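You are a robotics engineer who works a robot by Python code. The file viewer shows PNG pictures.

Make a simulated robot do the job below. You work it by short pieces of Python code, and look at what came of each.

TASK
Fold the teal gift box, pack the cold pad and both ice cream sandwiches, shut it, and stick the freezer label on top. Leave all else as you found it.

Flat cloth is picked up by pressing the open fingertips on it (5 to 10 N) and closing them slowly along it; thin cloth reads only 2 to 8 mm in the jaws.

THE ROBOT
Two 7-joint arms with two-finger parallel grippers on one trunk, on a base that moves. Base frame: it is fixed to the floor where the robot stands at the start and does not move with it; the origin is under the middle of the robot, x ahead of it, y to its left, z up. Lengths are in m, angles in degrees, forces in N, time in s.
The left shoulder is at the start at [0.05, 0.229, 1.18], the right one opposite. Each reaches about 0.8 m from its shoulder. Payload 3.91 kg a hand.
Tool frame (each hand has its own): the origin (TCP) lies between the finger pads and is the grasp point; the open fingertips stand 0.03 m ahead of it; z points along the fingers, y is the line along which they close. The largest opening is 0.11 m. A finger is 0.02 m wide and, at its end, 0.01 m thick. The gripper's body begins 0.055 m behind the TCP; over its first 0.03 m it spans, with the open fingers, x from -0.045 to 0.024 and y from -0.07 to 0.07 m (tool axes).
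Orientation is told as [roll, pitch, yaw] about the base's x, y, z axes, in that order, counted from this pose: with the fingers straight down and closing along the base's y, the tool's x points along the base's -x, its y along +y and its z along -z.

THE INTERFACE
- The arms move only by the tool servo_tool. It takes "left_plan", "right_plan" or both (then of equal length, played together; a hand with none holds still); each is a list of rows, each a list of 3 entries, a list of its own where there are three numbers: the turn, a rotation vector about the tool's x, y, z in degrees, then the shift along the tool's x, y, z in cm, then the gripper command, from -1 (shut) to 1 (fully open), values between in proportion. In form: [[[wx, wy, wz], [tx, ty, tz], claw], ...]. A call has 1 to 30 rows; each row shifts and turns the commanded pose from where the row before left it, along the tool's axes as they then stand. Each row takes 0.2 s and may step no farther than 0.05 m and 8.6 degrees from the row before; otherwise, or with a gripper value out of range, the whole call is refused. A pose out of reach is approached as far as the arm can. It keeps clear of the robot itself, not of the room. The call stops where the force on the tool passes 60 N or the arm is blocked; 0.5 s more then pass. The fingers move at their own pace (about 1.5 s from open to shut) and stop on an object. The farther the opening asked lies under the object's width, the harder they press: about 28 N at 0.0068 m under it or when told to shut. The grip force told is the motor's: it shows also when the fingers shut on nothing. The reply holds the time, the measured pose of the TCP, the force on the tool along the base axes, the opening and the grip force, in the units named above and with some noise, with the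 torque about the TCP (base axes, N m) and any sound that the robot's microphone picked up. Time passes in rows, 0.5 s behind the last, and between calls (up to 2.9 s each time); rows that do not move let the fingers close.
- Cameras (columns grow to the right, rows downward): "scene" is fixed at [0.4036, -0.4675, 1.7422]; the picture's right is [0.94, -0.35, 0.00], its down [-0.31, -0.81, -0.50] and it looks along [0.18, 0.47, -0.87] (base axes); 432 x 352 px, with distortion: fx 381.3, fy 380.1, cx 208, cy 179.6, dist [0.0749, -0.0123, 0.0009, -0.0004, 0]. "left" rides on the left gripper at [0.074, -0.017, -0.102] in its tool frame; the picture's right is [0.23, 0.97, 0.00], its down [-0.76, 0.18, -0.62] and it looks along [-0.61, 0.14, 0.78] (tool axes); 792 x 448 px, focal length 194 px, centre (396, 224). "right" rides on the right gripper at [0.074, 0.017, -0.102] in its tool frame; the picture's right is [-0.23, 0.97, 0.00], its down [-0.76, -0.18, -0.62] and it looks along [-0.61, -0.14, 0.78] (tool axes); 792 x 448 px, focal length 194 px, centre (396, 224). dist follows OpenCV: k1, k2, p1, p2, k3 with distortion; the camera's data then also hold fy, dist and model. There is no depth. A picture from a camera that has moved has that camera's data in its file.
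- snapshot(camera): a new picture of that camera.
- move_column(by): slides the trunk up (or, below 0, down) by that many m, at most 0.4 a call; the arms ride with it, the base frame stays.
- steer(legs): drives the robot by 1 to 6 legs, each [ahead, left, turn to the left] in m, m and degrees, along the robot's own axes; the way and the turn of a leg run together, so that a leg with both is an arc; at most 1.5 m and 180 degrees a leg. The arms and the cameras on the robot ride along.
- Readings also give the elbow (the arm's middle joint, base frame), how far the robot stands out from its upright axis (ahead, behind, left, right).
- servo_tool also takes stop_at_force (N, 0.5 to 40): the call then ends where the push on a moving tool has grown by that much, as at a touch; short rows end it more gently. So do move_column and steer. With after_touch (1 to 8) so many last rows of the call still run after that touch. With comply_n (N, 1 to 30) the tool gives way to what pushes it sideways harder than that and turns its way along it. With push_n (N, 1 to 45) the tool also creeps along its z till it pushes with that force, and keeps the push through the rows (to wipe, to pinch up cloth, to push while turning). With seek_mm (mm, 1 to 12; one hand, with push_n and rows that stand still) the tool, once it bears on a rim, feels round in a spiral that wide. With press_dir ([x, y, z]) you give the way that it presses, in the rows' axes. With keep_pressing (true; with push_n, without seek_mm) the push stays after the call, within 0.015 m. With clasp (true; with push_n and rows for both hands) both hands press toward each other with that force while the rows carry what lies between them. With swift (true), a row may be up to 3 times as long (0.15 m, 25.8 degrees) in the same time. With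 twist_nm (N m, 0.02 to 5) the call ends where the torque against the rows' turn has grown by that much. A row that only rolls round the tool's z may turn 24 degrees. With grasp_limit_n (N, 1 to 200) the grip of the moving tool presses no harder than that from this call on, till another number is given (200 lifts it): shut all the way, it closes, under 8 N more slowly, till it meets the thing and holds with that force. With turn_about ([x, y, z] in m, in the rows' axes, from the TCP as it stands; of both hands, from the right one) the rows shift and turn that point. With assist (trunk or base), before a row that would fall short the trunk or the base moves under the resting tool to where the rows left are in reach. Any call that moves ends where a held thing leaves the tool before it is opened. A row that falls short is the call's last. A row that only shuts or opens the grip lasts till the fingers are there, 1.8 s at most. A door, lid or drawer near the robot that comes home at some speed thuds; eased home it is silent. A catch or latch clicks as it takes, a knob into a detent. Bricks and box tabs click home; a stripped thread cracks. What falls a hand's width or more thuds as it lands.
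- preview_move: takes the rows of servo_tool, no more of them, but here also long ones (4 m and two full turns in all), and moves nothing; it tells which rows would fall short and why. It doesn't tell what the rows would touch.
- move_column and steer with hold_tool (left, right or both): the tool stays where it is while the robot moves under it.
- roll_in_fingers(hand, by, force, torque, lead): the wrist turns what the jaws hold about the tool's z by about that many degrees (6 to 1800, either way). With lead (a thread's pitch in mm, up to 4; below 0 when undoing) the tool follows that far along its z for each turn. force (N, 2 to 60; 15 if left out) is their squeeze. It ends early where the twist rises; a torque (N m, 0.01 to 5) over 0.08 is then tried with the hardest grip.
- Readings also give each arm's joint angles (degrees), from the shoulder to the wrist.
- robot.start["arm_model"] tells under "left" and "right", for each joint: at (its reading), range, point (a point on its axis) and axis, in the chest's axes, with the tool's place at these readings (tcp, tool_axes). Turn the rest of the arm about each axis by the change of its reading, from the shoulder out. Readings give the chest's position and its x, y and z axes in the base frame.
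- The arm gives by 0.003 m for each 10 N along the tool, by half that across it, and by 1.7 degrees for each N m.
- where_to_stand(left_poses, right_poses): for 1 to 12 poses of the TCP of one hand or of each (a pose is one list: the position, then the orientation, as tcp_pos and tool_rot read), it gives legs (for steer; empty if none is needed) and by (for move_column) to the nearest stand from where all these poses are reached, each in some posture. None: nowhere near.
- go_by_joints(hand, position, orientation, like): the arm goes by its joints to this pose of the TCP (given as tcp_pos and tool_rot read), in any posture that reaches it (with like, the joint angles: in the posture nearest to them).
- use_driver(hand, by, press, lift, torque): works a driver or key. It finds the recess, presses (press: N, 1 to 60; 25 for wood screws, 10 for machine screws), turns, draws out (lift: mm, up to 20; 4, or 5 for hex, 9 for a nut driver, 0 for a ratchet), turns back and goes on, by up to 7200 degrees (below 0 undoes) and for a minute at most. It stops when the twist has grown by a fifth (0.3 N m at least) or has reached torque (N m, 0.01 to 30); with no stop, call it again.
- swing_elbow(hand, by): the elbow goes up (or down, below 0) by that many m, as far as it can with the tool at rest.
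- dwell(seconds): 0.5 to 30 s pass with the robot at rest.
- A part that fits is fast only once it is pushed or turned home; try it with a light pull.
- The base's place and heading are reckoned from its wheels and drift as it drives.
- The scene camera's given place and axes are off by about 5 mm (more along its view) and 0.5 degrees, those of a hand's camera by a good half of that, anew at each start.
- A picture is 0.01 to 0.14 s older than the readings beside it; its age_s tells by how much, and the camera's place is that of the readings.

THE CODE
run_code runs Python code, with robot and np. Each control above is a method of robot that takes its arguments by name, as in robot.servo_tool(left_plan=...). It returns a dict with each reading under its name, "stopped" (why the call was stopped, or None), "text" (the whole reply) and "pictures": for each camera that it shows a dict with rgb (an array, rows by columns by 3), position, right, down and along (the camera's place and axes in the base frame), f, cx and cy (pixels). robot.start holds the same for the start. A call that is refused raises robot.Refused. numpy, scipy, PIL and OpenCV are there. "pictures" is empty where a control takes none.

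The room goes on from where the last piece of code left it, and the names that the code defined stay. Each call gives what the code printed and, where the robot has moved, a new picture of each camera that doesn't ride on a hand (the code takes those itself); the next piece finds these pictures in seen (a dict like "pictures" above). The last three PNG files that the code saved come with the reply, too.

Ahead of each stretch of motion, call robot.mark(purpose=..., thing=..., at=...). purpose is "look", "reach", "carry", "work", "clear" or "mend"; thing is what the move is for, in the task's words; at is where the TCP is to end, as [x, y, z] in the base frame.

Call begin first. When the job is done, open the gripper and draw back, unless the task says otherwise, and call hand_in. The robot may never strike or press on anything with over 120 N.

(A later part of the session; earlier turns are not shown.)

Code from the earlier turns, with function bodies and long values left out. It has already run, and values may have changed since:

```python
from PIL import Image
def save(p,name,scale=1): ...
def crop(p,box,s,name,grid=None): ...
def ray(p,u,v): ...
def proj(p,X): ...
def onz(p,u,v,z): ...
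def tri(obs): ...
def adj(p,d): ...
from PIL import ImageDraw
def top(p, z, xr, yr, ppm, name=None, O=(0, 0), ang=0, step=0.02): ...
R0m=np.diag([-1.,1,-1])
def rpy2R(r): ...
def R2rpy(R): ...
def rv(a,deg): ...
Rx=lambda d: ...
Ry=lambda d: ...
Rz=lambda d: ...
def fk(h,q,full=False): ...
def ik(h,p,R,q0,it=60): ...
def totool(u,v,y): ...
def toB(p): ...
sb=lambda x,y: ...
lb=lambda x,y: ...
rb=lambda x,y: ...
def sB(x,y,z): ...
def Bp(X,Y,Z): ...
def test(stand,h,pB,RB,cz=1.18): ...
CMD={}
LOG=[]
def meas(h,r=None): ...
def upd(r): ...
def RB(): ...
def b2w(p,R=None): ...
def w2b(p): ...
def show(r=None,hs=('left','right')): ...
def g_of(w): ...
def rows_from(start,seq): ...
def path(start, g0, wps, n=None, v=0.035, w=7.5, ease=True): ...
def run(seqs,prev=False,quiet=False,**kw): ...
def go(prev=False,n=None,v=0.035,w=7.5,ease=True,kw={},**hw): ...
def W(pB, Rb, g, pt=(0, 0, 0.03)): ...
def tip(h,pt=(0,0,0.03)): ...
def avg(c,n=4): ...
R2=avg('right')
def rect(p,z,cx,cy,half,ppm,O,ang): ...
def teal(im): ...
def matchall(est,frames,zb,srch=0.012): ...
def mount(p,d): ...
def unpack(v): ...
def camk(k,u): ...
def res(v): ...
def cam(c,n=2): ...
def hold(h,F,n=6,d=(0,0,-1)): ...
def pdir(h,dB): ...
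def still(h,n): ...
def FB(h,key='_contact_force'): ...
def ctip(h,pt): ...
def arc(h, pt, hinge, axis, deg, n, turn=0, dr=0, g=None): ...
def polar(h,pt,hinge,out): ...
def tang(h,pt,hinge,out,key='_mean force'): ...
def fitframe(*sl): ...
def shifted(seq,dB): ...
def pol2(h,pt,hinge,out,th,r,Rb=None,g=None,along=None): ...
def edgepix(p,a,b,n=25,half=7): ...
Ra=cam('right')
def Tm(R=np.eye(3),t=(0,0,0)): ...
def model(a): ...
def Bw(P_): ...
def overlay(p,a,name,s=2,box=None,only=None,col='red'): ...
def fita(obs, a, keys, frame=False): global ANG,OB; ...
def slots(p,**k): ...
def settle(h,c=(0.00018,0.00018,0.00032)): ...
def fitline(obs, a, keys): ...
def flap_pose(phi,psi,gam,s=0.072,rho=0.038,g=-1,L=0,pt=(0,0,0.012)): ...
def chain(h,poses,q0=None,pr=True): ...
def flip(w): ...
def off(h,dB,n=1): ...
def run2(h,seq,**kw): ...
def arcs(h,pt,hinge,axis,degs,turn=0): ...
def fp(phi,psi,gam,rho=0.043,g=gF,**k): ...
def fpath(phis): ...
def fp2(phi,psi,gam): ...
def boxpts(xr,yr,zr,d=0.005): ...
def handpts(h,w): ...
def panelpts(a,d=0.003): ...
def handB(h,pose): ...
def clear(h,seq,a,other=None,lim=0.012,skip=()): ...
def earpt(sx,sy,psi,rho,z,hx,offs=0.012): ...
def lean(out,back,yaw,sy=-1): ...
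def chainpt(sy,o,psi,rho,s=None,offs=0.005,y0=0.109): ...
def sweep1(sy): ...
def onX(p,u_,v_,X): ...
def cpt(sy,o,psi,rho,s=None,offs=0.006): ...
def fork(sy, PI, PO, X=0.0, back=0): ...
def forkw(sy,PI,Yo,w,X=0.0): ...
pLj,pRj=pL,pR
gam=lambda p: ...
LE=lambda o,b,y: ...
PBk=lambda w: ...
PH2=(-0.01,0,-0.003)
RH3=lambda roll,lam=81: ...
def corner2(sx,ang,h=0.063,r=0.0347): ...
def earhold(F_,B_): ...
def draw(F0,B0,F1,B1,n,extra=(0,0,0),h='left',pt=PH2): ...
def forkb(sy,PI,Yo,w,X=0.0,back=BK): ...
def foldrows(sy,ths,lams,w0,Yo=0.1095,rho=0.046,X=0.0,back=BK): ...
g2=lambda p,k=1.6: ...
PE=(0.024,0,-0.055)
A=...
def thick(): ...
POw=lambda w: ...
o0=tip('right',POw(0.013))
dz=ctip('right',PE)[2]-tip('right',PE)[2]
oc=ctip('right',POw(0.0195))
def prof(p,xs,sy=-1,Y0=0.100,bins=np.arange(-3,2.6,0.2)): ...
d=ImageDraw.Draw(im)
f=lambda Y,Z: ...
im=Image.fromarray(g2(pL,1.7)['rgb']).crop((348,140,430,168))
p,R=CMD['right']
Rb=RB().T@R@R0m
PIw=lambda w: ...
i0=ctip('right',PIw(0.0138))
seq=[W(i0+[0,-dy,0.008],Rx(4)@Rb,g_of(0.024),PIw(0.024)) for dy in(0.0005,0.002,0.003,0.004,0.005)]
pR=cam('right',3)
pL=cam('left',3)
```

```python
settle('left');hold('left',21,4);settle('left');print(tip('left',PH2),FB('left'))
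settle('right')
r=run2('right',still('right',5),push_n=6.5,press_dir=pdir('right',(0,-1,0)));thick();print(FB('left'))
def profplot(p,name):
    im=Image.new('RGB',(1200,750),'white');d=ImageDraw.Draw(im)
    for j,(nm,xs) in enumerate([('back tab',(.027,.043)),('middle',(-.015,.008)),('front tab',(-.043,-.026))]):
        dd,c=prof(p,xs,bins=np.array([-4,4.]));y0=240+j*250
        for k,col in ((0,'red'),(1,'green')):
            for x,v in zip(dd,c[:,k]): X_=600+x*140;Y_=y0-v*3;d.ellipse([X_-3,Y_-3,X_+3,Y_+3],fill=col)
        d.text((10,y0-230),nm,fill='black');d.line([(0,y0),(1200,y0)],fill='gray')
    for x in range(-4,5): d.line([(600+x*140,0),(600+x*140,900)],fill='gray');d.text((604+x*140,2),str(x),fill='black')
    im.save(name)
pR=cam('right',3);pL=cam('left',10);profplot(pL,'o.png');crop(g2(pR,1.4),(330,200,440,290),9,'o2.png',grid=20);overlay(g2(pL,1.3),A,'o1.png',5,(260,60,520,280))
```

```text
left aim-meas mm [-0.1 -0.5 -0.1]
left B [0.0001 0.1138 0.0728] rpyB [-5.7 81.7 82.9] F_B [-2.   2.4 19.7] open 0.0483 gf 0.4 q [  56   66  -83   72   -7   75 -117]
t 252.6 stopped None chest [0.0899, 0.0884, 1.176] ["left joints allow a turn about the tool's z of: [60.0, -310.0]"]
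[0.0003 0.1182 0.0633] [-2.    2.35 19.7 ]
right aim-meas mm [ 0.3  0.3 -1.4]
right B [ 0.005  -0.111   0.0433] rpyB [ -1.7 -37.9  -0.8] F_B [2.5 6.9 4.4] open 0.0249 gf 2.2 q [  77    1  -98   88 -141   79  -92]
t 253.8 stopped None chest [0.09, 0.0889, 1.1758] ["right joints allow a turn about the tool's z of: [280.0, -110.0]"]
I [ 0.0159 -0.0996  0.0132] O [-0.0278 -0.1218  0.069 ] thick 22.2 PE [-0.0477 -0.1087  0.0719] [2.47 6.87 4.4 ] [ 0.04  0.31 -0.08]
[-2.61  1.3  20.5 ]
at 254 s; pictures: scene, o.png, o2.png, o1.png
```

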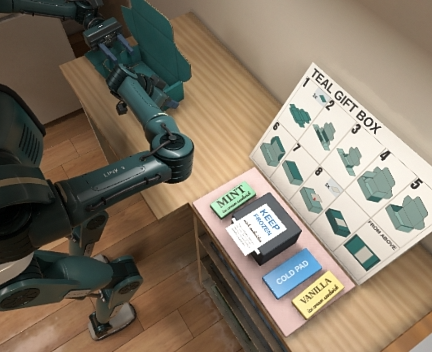

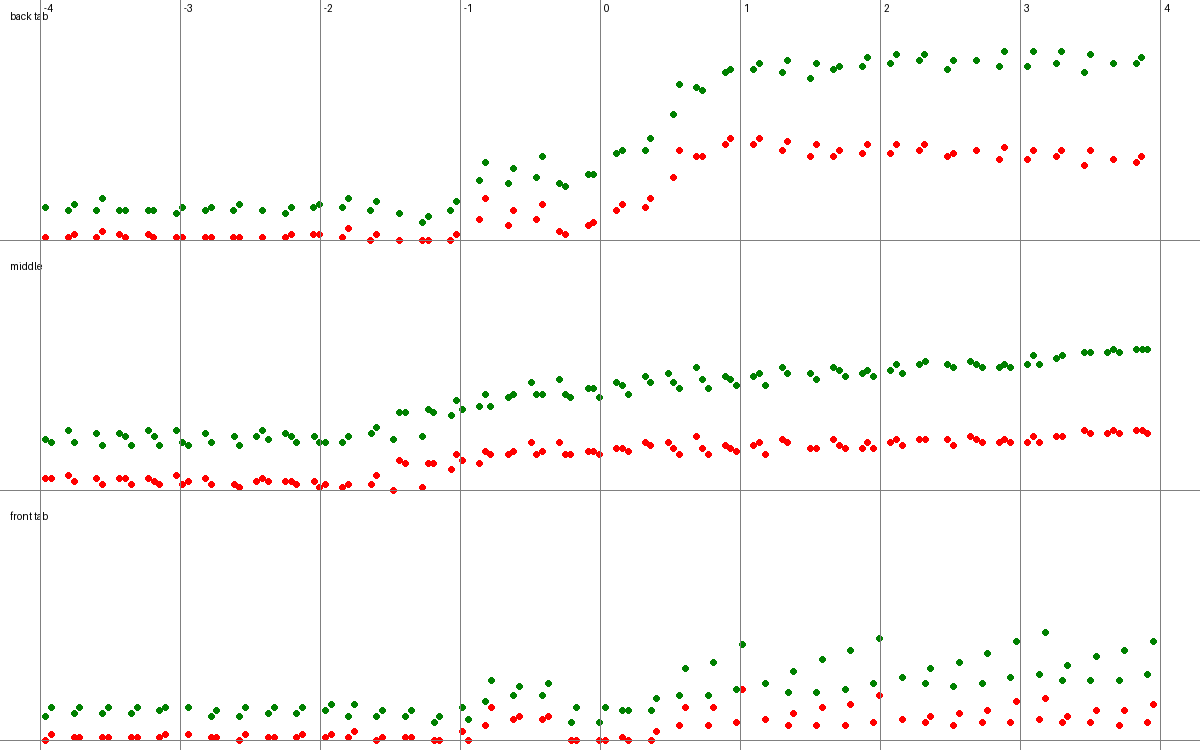

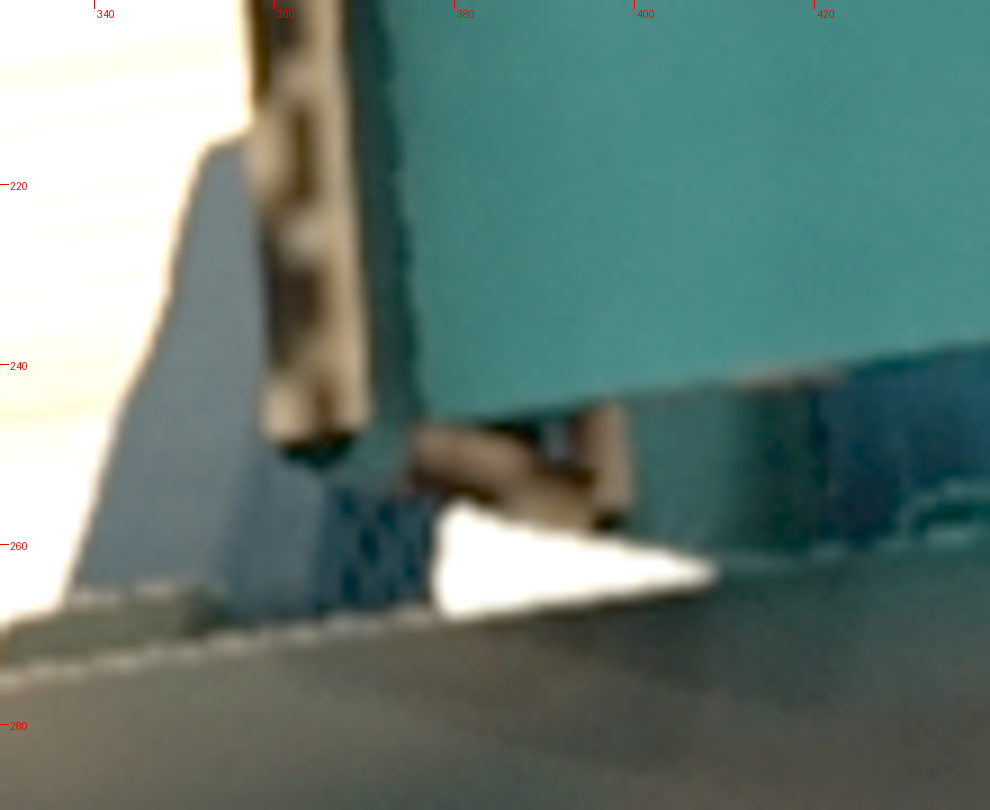

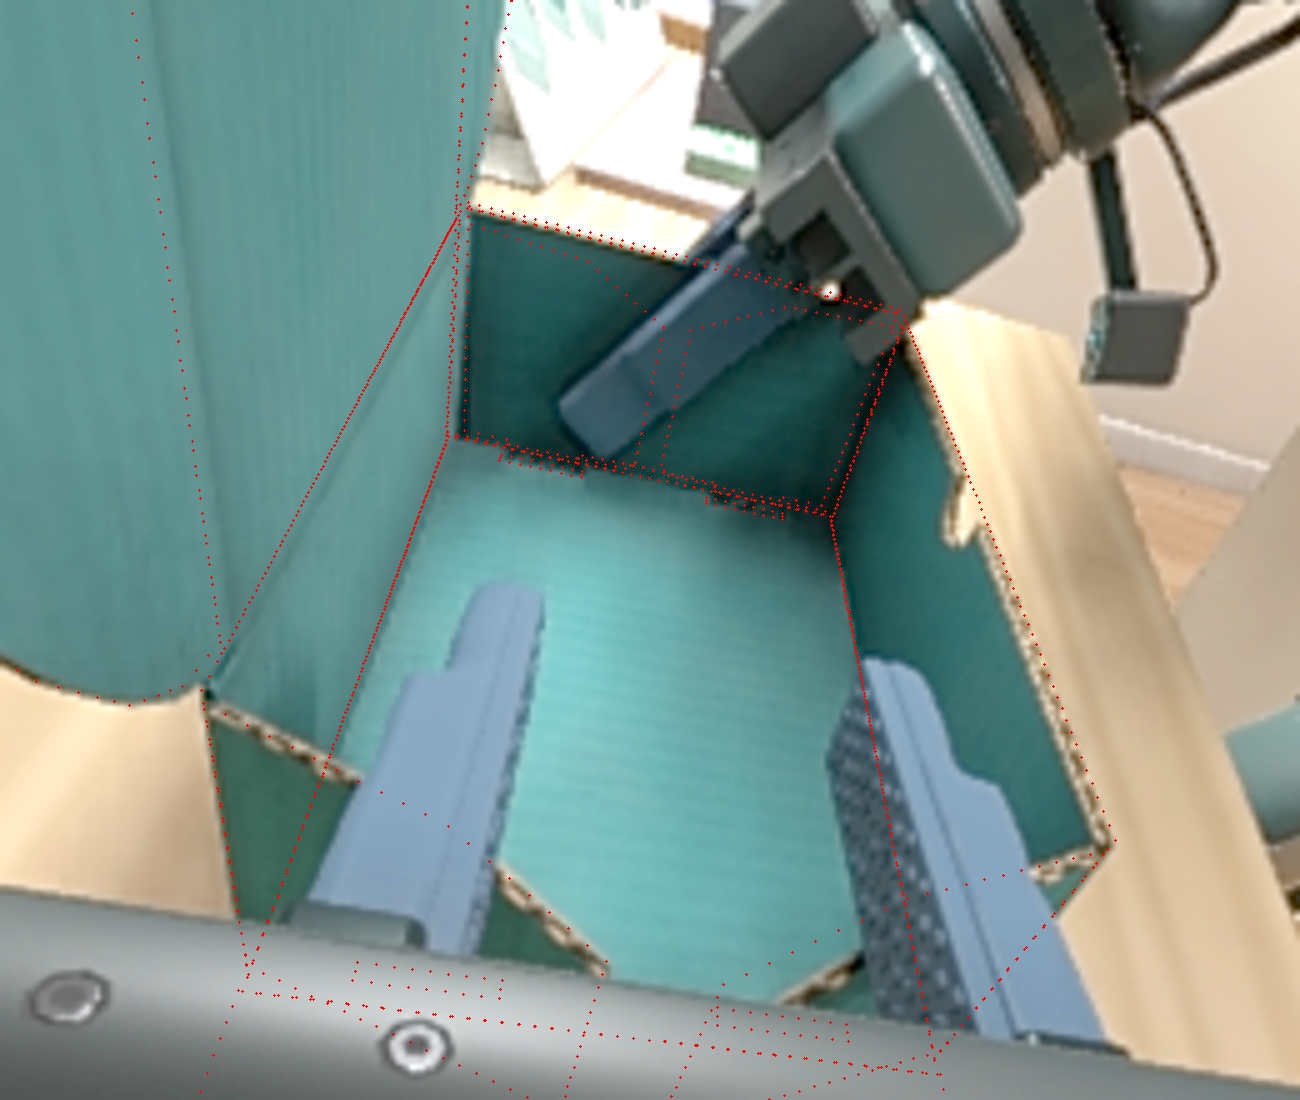

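```python
r=run2('right',still('right',8),push_n=32,press_dir=pdir('right',(0,-0.12,-1)));thick();print(FB('left'))
pR=cam('right',3);pL=cam('left',10);profplot(pL,'o.png');crop(g2(pR,1.4),(330,200,440,290),9,'o2.png',grid=20)
```

```text
right aim-meas mm [ 1.8 -1.4  4.1]
right B [ 0.0029 -0.1109  0.0382] rpyB [ -0.9 -36.5  -1.1] F_B [ 0.7  5.9 31. ] open 0.0243 gf 1.0 q [  76    1  -98   87 -140   78  -92]
t 255.7 stopped None chest [0.0885, 0.0882, 1.1758] ["right joints allow a turn about the tool's z of: [280.0, -110.0]"]
I [ 0.013  -0.0994  0.008 ] O [-0.0293 -0.1218  0.0646] thick 22.4 PE [-0.0491 -0.109   0.0681] [ 0.73  5.92 31.  ] [ 0.18  1.51 -0.2 ]
[-0.27  1.28 20.8 ]
at 256 s; pictures: scene, o.png, o2.png
```

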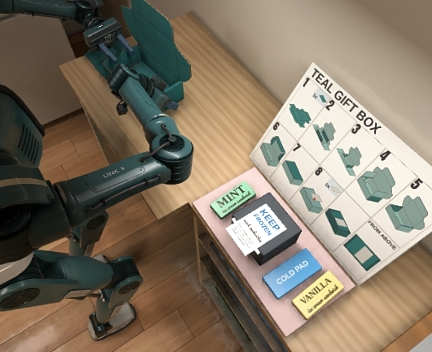

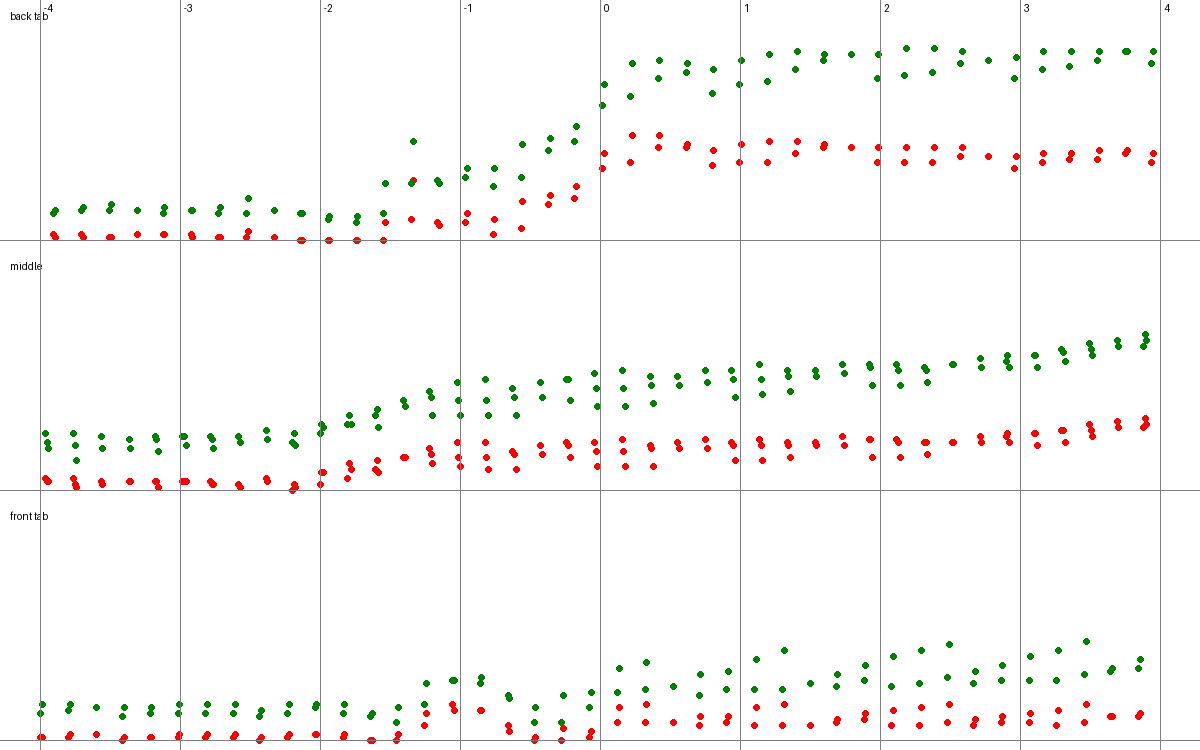

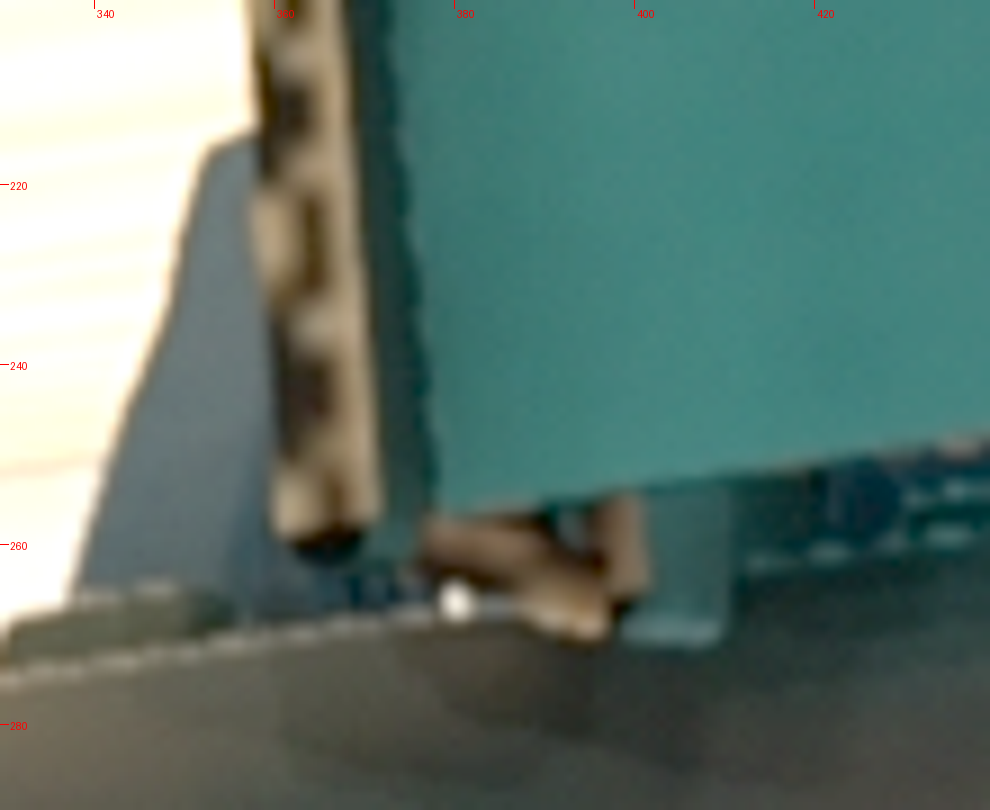

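```python
import inspect
pS=cam('scene');pL=cam('left');pR=cam('right')
save(pS,'s.png',2);save(g2(pL) if False else pL,'l.png',2);save(pR,'r.png',2)
show()
print(w2b(pL['position']),w2b(pR['position']))
print(CMD)
```

```text
left B [0.0002 0.1135 0.0726] rpyB [-6.9 81.7 81.8] F_B [-0.3  1.3 20.8] open 0.0481 gf 0.4 q [  56   66  -83   71   -7   75 -117]
right B [ 0.0029 -0.1109  0.0382] rpyB [ -0.9 -36.5  -1.1] F_B [ 0.7  5.9 31. ] open 0.0243 gf 1.0 q [  76    1  -98   87 -140   78  -92]
t 255.7 stopped None chest [0.0885, 0.0882, 1.1758] ["right joints allow a turn about the tool's z of: [280.0, -110.0]"]
[0.0217 0.2027 0.1625] [-0.112  -0.0917  0.0743]
{'left': (array([0.4715, 0.4923, 0.9297]), array([[ 0.0337, -0.9446,  0.3264],
       [-0.1404, -0.3279, -0.9342],
       [ 0.9895, -0.0143, -0.1436]])), 'right': (array([0.5546, 0.2834, 0.8903]), array([[-0.7577, -0.325 ,  0.5659],
       [-0.2683,  0.9456,  0.1837],
       [-0.5948, -0.0126, -0.8038]]))}
at 256 s; pictures: s.png, l.png, r.png
```

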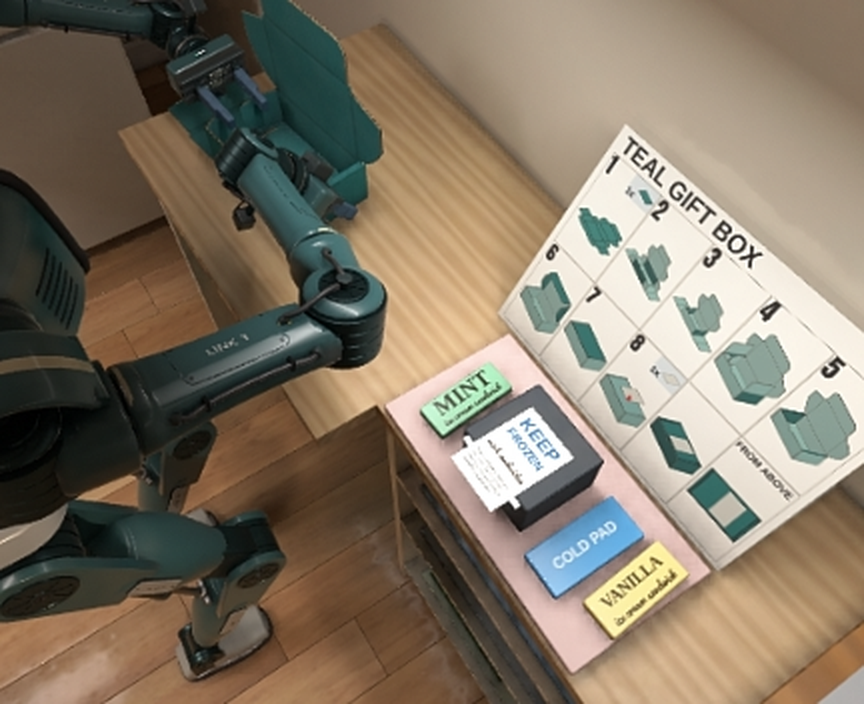

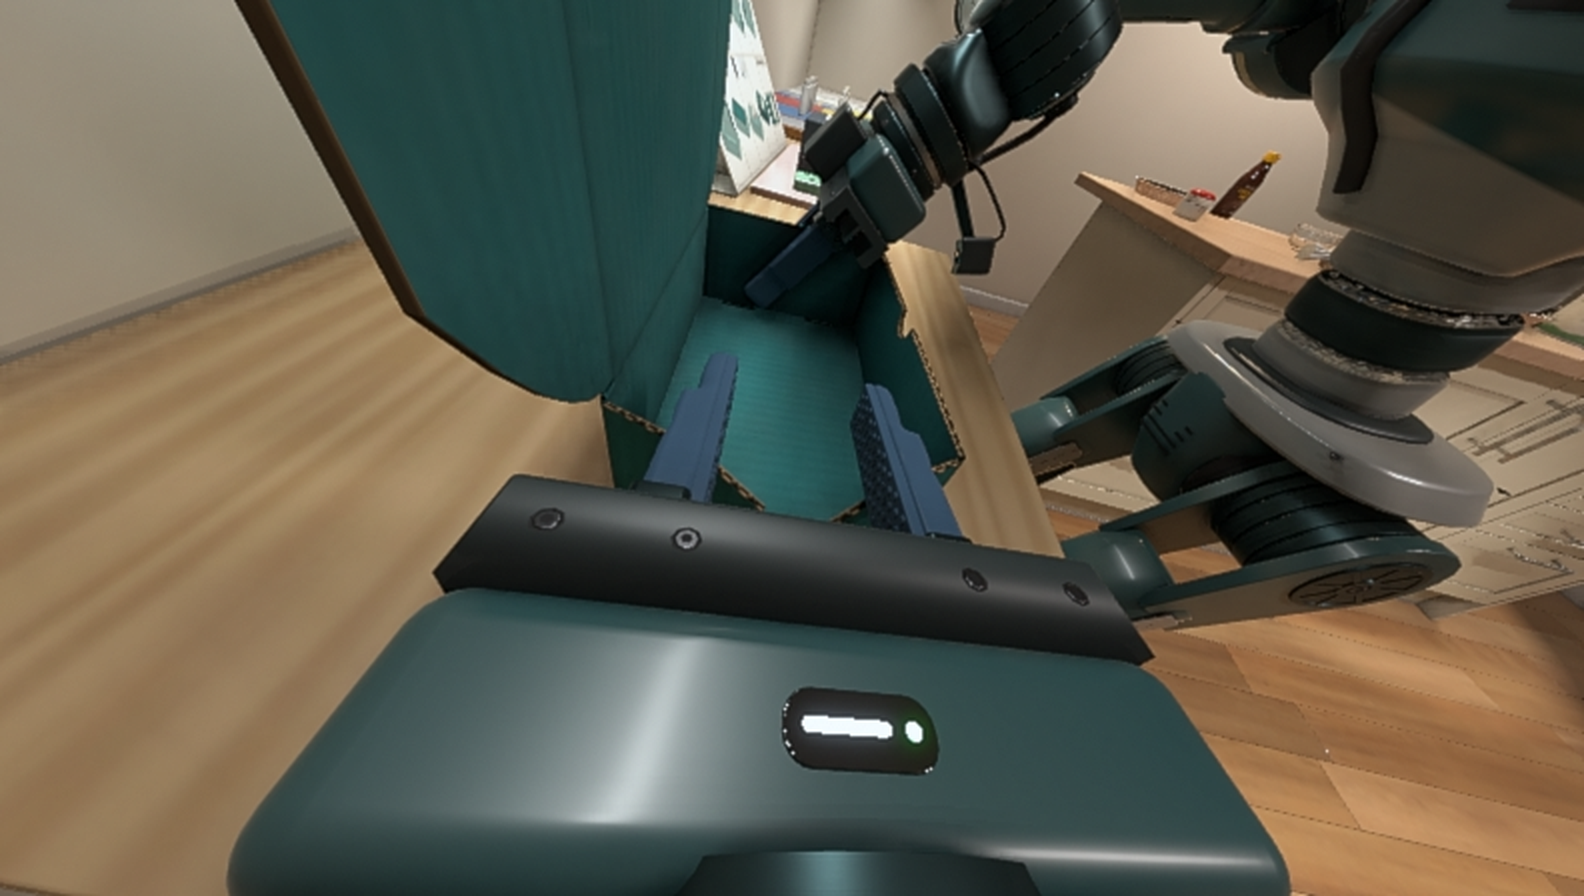

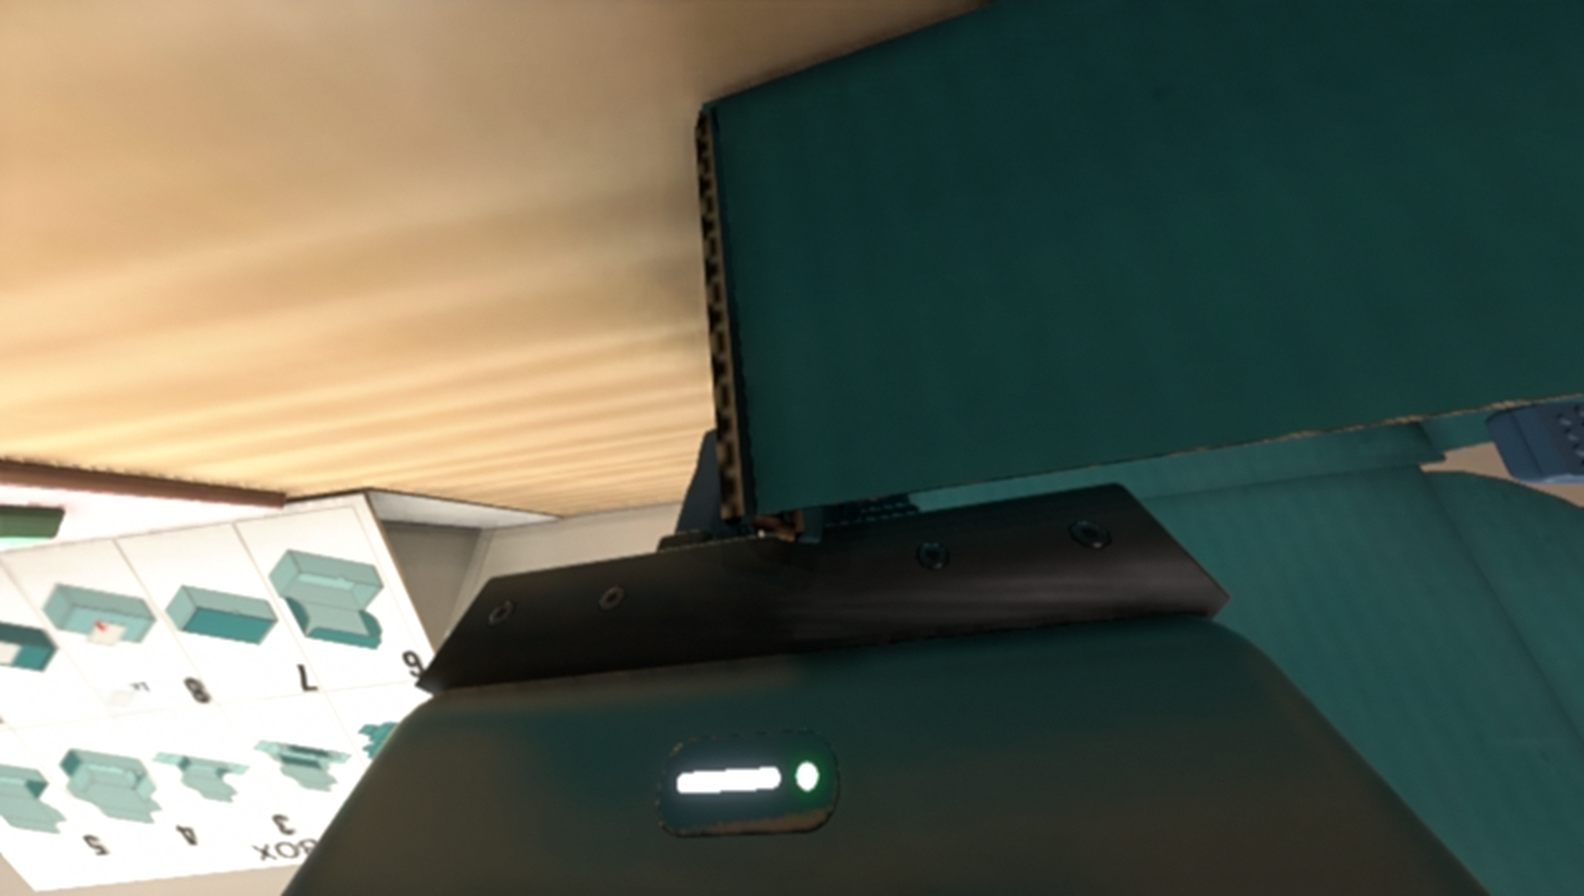

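```python
print(len(LOG), type(LOG[-1]))
r=LOG[-1]
print(r['text'] if isinstance(r,dict) else r)
import re
for i,r in enumerate(LOG):
    t=r['text'] if isinstance(r,dict) else str(r)
    if re.search('click|sound|thud|micro|heard',t,re.I): print(i,[l for l in t.split('\n') if re.search('click|sound|thud|micro|heard',l,re.I)])
pics=[k for k,v in globals().items() if isinstance(v,dict) and 'rgb' in v]
for k in pics: print(k,globals()[k]['rgb'].shape,np.round(w2b(globals()[k]['position']),3))
pL=cam('left',12)
crop(g2(pL,2.2),(345,95,440,175),12,'c.png')
```

```text
127 <class 'dict'>
clock: 255.7
left_tcp_pos: [0.471, 0.4929, 0.9331]
left_tool_rot: [-6.9, 81.7, 102.4]
left_contact_force: [-0.7, 1.1, 20.8]
left_mean force: [-0.58, 0.96, 20.78]
left_still pressing with: 21
left_torque: [0.06, 0.17, -0.03]
left_opening: 0.0481
left_gripper_force: 0.4
left_joint angles: [56.1, 66.3, -83.2, 71.2, -7.0, 75.3, -117.0]
left_elbow: [0.151, 0.6189, 1.0959]
right_tcp_pos: [0.5524, 0.2838, 0.8987]
right_tool_rot: [-0.9, -36.5, 19.5]
right_contact_force: [-1.4, 5.8, 31.0]
right_mean force: [-1.37, 6.27, 25.22]
right_torque: [-0.36, 1.48, -0.2]
right_opening: 0.0243
right_gripper_force: 1.0
right_joint angles: [76.5, 0.9, -97.8, 86.6, -139.8, 78.4, -92.5]
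right_elbow: [0.4789, -0.0447, 1.0996]
right joints allow a turn about the tool's z of: [280.0, -110.0]
trunk travel left (down, up): [-0.395, 0.108]
robot x, y, heading: [0.0886, 0.0886, 12.2]
stands out: [0.52, 0.295, 0.562, 0.295]
chest position: [0.0885, 0.0882, 1.1758]
chest axes: [[0.9768, 0.2141, 0.0039], [-0.2141, 0.9768, 0.0008], [-0.0036, -0.0016, 1.0]]
S0 (352, 432, 3) [-0.4   -0.762  0.882]
L0 (448, 792, 3) [-0.273 -0.178  0.41 ]
S0c (352, 432, 3) [-0.402 -0.762  0.885]
L0c (448, 792, 3) [-0.273 -0.179  0.411]
R0c (448, 792, 3) [-0.408 -0.459  0.298]
S1 (352, 432, 3) [-0.4   -0.762  0.882]
L1 (448, 792, 3) [-0.165 -0.052  0.408]
R1 (448, 792, 3) [-0.237 -0.357  0.299]
L2 (448, 792, 3) [-0.115  0.021  0.147]
R2 (448, 792, 3) [-0.105 -0.092  0.161]
R3 (448, 792, 3) [-0.088 -0.232  0.219]
L3 (448, 792, 3) [-0.095  0.024  0.124]
La (448, 792, 3) [-0.063  0.005  0.135]
Ra (448, 792, 3) [ 0.014 -0.097  0.17 ]
L4 (448, 792, 3) [-0.063  0.005  0.135]
S3 (352, 432, 3) [-0.4   -0.76   0.883]
R4 (448, 792, 3) [-0.135 -0.153  0.143]
pS (352, 432, 3) [-0.4   -0.76   0.883]
pL (448, 792, 3) [0.022 0.203 0.162]
pR (448, 792, 3) [-0.112 -0.092  0.074]
pLj (448, 792, 3) [-0.094  0.024  0.123]
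pRj (448, 792, 3) [-0.086 -0.175  0.187]
at 256 s; pictures: c.png
```

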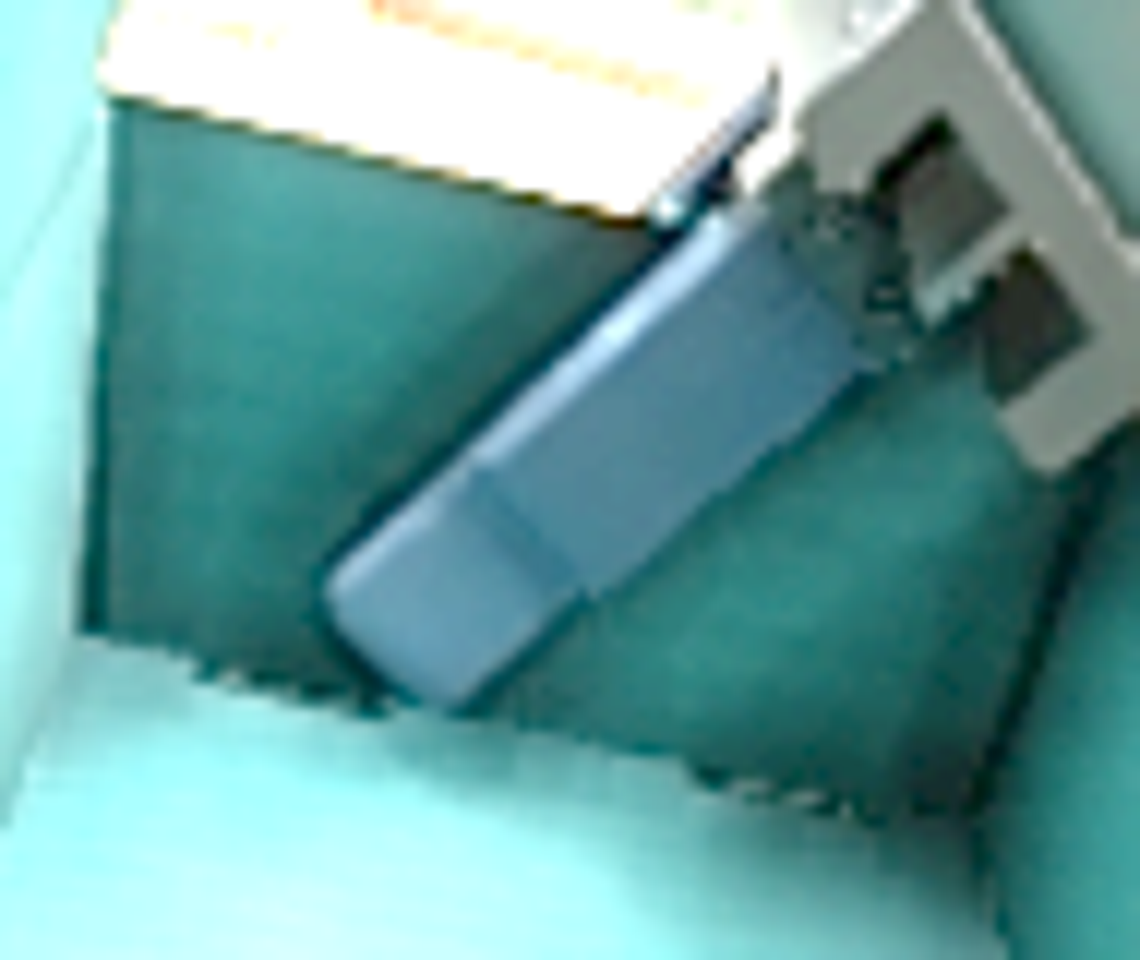

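```python
save(g2(Ra,1.6),'a.png',2);save(g2(R2,1.6),'b.png',2);save(g2(pRj,1.6),'c.png',2)
```

```text
at 256 s; pictures: a.png, b.png, c.png
```

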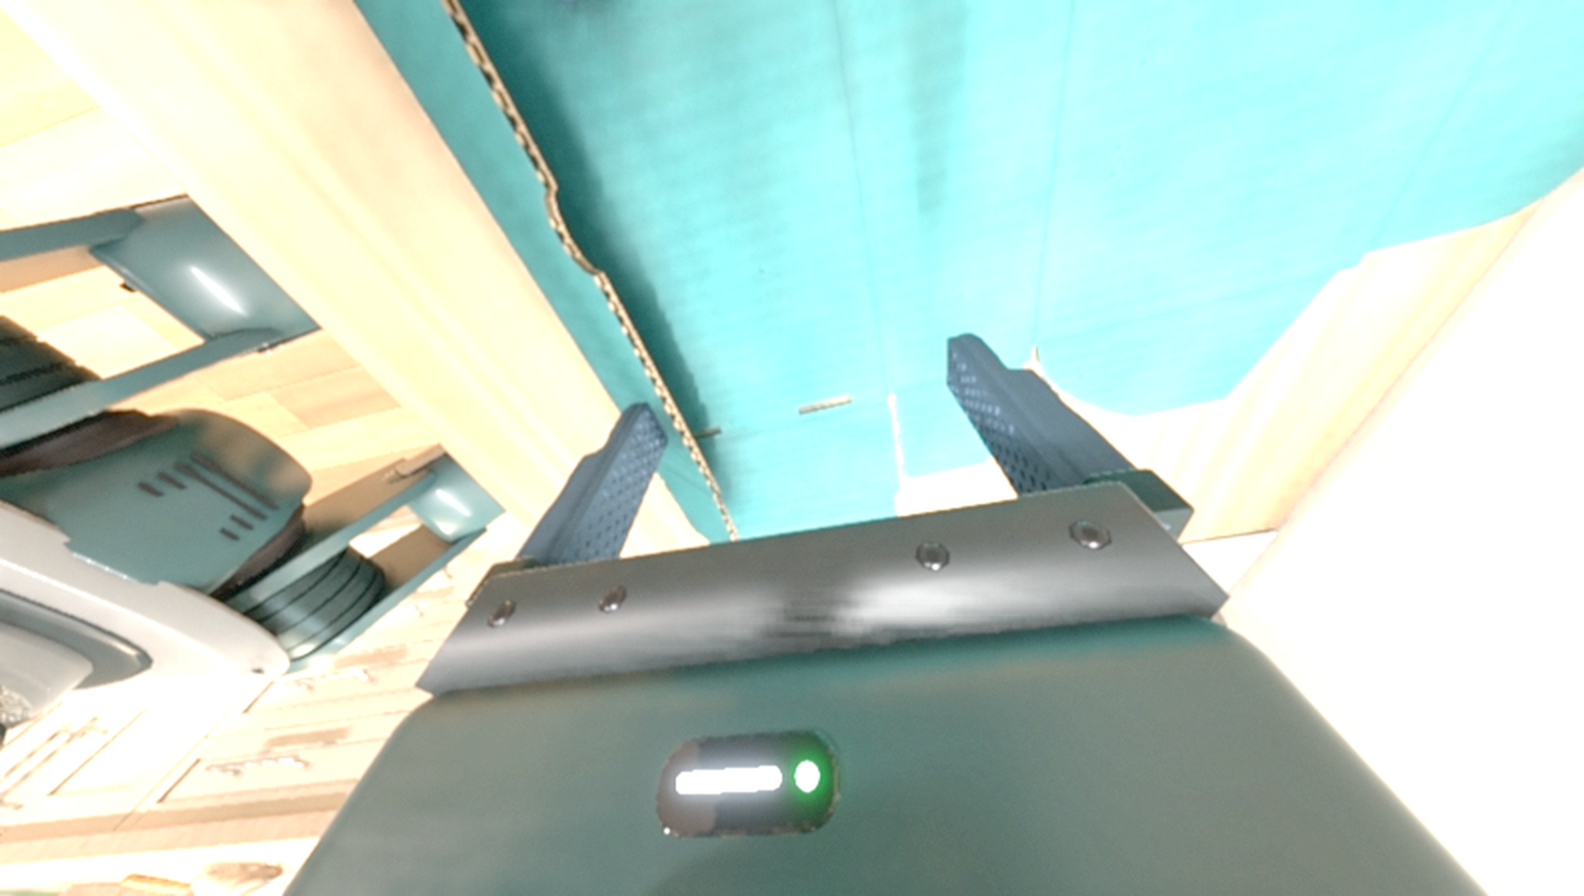

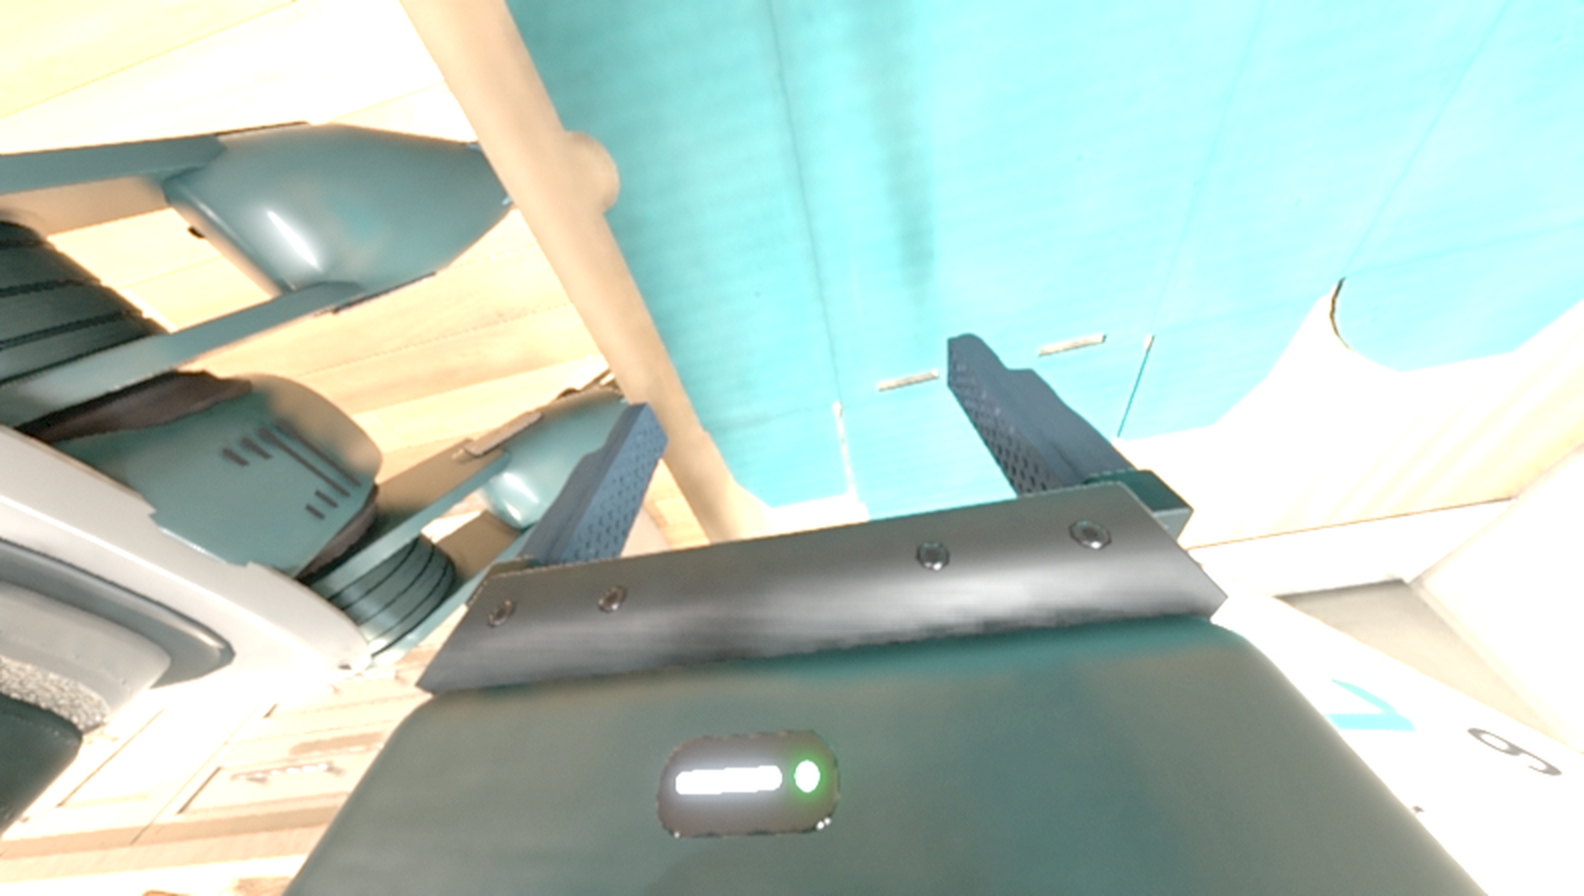

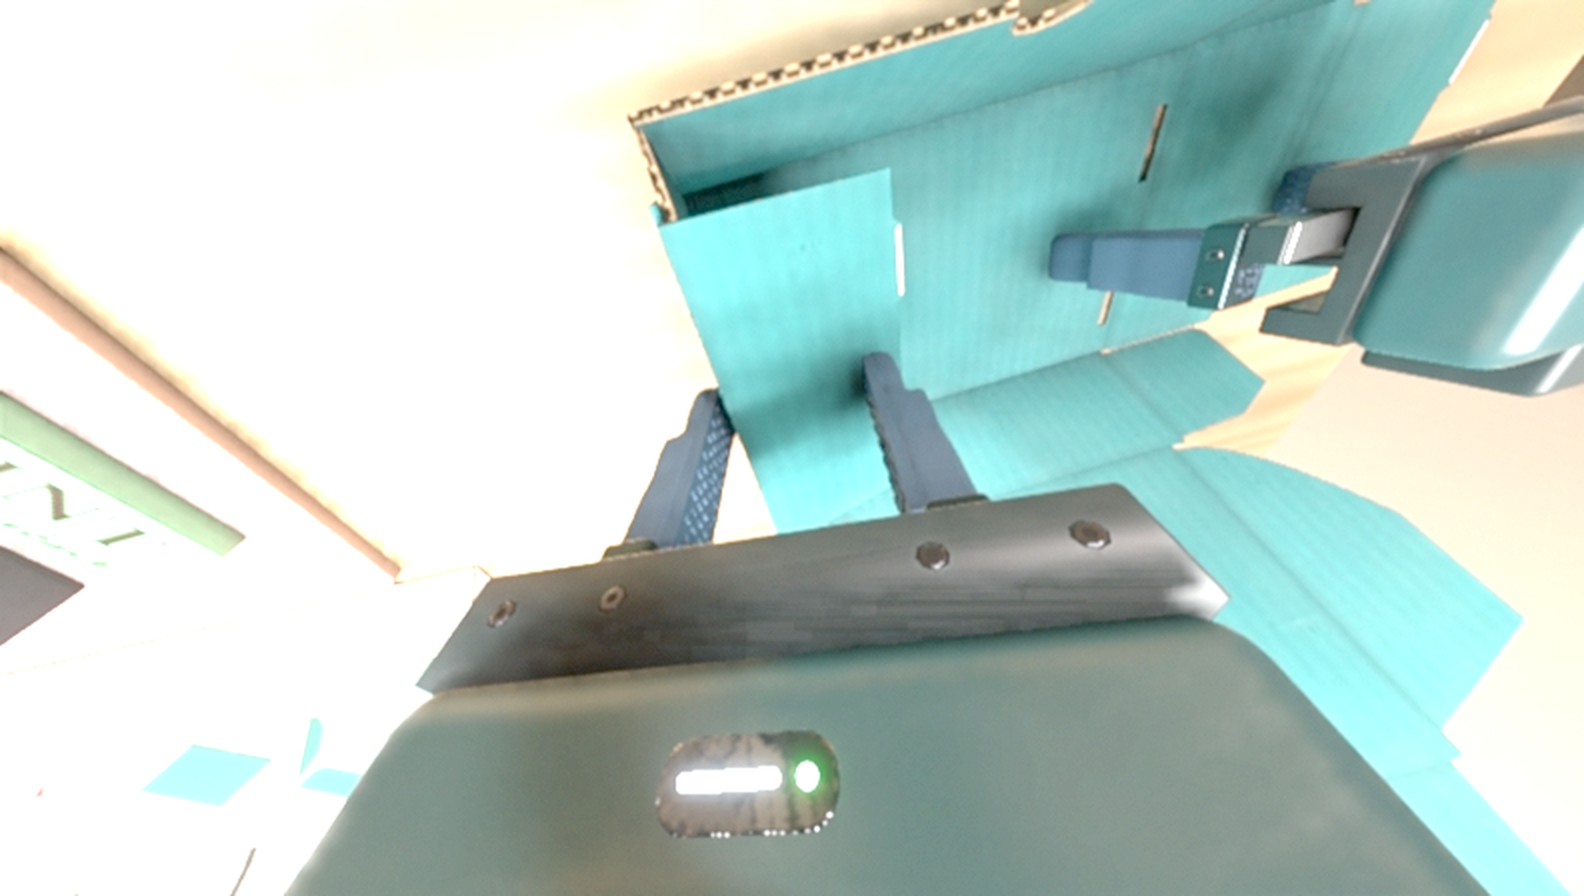

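```python
np.set_printoptions(linewidth=220)
a=pRj['rgb'].astype(float)
print('pRj row 130');print(a[130,443:457].round().astype(int).T)
b=pL['rgb'].astype(float)
for ch in range(3):
    print('ch',ch);print(b[144:160,357:383].round(0).astype(int)[...,ch])
print(b[154:168,398:424].round(0).astype(int)[...,0])
from PIL import Image
im=np.clip(b[135:175,345:430]*3.2,0,255).astype(np.uint8)
Image.fromarray(im).resize((85*16,40*16),Image.NEAREST).save('c.png')
crop(pRj,(425,95,475,160),14,'d.png')
```

```text
pRj row 130
[[ 44  45  47  48  58 122 199 184 106  51  47  46  45  44]
 [106 106 108 104 101 145 206 189 122  82  87  90  90  91]
 [106 106 107 104  98 140 199 182 117  79  86  88  88  90]]
ch 0
[[ 4  4  4  4  4  4  3  3  2  2  2  3  2  2  1 11 19 17 15 17 16 16 16 14 14 14]
 [ 4  4  4  4  4  4  4  3  3  3  2  2  2  2  0  4 13 14 15 16 16 16 16 15 14 14]
 [ 3  3  3  3  4  4  3  3  3  2  2  2  2  0  0  1 12 14 14 15 16 16 16 15 15 14]
 [ 2  2  2  2  4  4  3  3  2  2  2  2  2  3  0  0  5 11 12 13 15 15 16 15 15 14]
 [ 3  4  1  2  3  4  3  3  3  3  2  2  2  2  1  0  0  4 10 12 13 14 15 15 15 14]
 [19 18  8  9  3  2  2  2  2  2  1  1  2  2  2  0  0  0  4  9 11 12 13 14 14 14]
 [22 23 24 25 10  0  2  6  4  2  1  2  2  1  2  2  0  0  0  3  8 10 11 13 14 14]
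 [23 23 25 22  6  2 13 20  6  0  0  0  1  1  1  1  1  0  0  0  2  8  9 10 12 13]
 [22 22 24 26 29 29 24 15 14  7  8  6  7  0  0  0  0  2  0  0  0  0  5  8 10 12]
 [22 22 24 25 29 31 31 33 35 35 30 18 12  4  3  6  6  4  0  1  8  1  0  5  7  6]
 [24 25 24 25 28 30 30 32 32 32 32 31 31 30 25 24 14  6  0  0  6 15 13 10  8  2]
 [28 29 28 28 30 30 30 31 31 32 31 31 31 29 26 26 24 24 22 18 17 16 15 13 11 10]
 [29 30 31 31 30 30 29 30 29 29 28 29 28 27 25 25 27 26 24 21 17 15 14 13 11 10]
 [30 31 31 31 32 31 30 30 31 30 30 29 28 27 25 24 25 24 22 21 17 14 12 12 11 12]
 [32 33 33 33 33 32 31 30 31 32 31 30 29 28 27 26 27 26 24 23 22 17 14 15 13 15]
 [32 33 33 34 34 34 34 34 34 35 34 33 31 29 29 28 27 26 25 24 25 23 21 19 16 15]]
ch 1
[[17 18 19 19 19 20 20 19 18 17 17 17 16 15 14 25 34 33 31 32 31 32 31 30 30 30]
 [17 17 18 18 18 19 19 18 17 16 16 16 16 14 11 17 28 31 31 32 32 32 32 31 30 30]
 [16 16 16 16 17 18 17 16 16 15 15 14 14 12 10 13 26 30 31 32 33 32 32 31 31 30]
 [15 16 14 15 17 18 16 16 14 14 14 13 13 13 10  7 17 25 28 30 31 31 32 32 31 30]
 [19 19 16 16 17 17 16 15 14 13 12 12 12 12 10  7  6 16 24 27 30 30 32 31 31 30]
 [37 36 25 25 18 15 14 14 12 12 10 11 11 11 10  8  5  5 15 23 26 28 30 30 30 30]
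 [44 44 44 44 26 13 15 17 14 12 11 11 10  9 10  9  7  4  5 14 22 25 27 29 29 29]
 [46 46 47 44 25 20 28 33 19  8  9  9 10 10 10 10  9  7  4  5 14 22 24 25 27 28]
 [46 46 48 50 52 52 46 35 32 24 24 20 19  9  5  7  9 10  6  5  8 13 20 23 24 26]
 [47 48 49 51 56 58 58 59 60 59 52 38 30 21 18 20 20 16  6 11 21 16 16 21 22 20]
 [51 52 52 53 57 60 60 62 63 62 60 58 56 54 48 45 33 23 15 14 23 34 33 29 26 17]
 [57 59 59 59 61 62 62 64 64 64 62 62 60 57 53 52 49 46 44 39 38 37 36 34 31 29]
 [61 63 64 64 64 63 63 63 62 62 61 61 59 57 55 54 55 53 50 46 41 38 36 35 33 31]
 [65 66 66 66 67 66 65 65 65 65 64 63 61 58 56 55 56 54 51 49 43 39 36 36 34 34]
 [68 70 70 70 70 69 68 67 68 68 67 65 64 62 60 58 59 57 54 52 51 45 40 40 38 39]
 [69 71 72 72 73 73 73 72 72 73 72 70 68 65 64 63 62 60 58 56 57 54 51 48 43 41]]
ch 2
[[17 17 18 18 19 19 19 18 17 17 16 17 16 16 15 29 41 40 39 39 39 39 38 37 36 36]
 [16 17 17 17 18 19 18 17 17 16 15 15 15 14 13 20 34 38 38 39 39 39 39 38 37 37]
 [16 16 16 16 17 17 17 16 15 15 14 14 14 12 10 15 31 36 37 38 40 39 39 39 38 38]
 [15 15 15 15 17 17 16 15 14 14 13 13 13 13 10  8 20 30 34 36 38 39 40 40 39 37]
 [18 19 16 16 16 17 16 14 13 13 12 12 11 11 10  7  8 19 28 33 37 38 40 39 39 38]
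 [37 36 25 26 18 15 14 13 12 11 10 10 10 10  9  7  5  7 18 28 33 35 38 38 38 37]
 [44 44 44 44 26 13 14 16 14 11 10 10 10  9 10  9  7  4  7 18 27 31 34 36 36 36]
 [46 46 47 44 25 20 27 32 18  7  8  8  9 10  9  9  9  7  4  7 17 26 30 32 33 35]
 [46 46 48 50 53 52 45 34 31 24 23 19 18  8  5  7  9 10  6  6 10 16 24 28 30 32]
 [47 48 49 51 56 58 57 59 60 58 51 38 29 20 18 20 19 15  6 12 22 18 18 24 26 24]
 [51 51 51 53 57 60 60 62 62 62 60 57 56 54 47 44 33 23 16 14 23 34 34 31 28 19]
 [57 59 58 59 61 62 62 64 64 64 62 62 60 57 53 52 49 47 44 39 38 38 37 34 32 30]
 [61 63 64 64 64 64 62 63 63 63 61 61 59 57 55 55 55 53 50 47 42 39 37 35 33 32]
 [65 66 66 67 67 67 66 65 66 66 64 63 61 59 57 55 56 54 52 49 44 40 37 36 34 34]
 [68 70 70 70 70 70 68 67 68 68 67 66 64 62 60 59 59 57 55 53 51 45 41 40 38 39]
 [69 71 72 73 74 74 74 73 72 73 72 70 68 65 65 64 62 60 58 56 57 54 51 48 43 41]]
[[ 3  3  3  4  4  3  3  3  3  2  2  2  2  2  2  2  1  1  2  2  2  2  2  1  1  1]
 [ 4  3  3  3  2  2  2  2  2  2  1  2  2  2  2  2  1  1  1  2  2  2  1  1  1  1]
 [ 2  3  3  3  3  3  2  2  2  2  2  2  2  2  2  1  1  2  1  2  2  2  1  1  1  1]
 [ 0  0  1  2  2  2  2  2  2  2  2  1  1  1  0  1  1  1  1  2  2  1  1  1  1  1]
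 [14 12 11  9  2  1  2  2  2  2  1  1  1  1  1  1  1  1  1  1  2  1  1  0  1  1]
 [16 16 16 15  6  0  0  0  2  2  2  1  1  0  1  0  1  1  1  1  1  1  1  1  1  1]
 [15 15 15 16 11  5  0  3 11 11  9  3  0  1  2  1  1  2  1  1  1  1  1  1  1  1]
 [16 16 16 15 17 19 16 12 11  3  4  1  5 10 12  5  0  1  0  1  1  1  1  0  1  1]
 [16 16 16 15 17 16 14 13 12  9  9  6  6  5  2  0  0  8  0  2  1  1  2  0  0  0]
 [20 18 17 16 17 15 13 11 10  9  7  6  5  5  6  5  4  5  2  0  0  2  2  2  2  2]
 [20 19 19 18 16 14 11 10  9  8  7  6  6  5  7  6  6  5  4  4  2  2  2  2  2  2]
 [20 19 18 17 17 14 12 11 10  9  8  6  6  5  6  5  5  4  4  5  2  2  3  2  2  2]
 [23 22 20 19 18 16 14 13 12 11  9  8  8  8  9  7  7  6  6  6  3  2  3  3  3  2]
 [23 23 21 20 20 18 16 15 14 12 11 10  9  9  9  8  7  7  7  6  4  3  4  3  3  3]]
at 256 s; pictures: c.png, d.png
```

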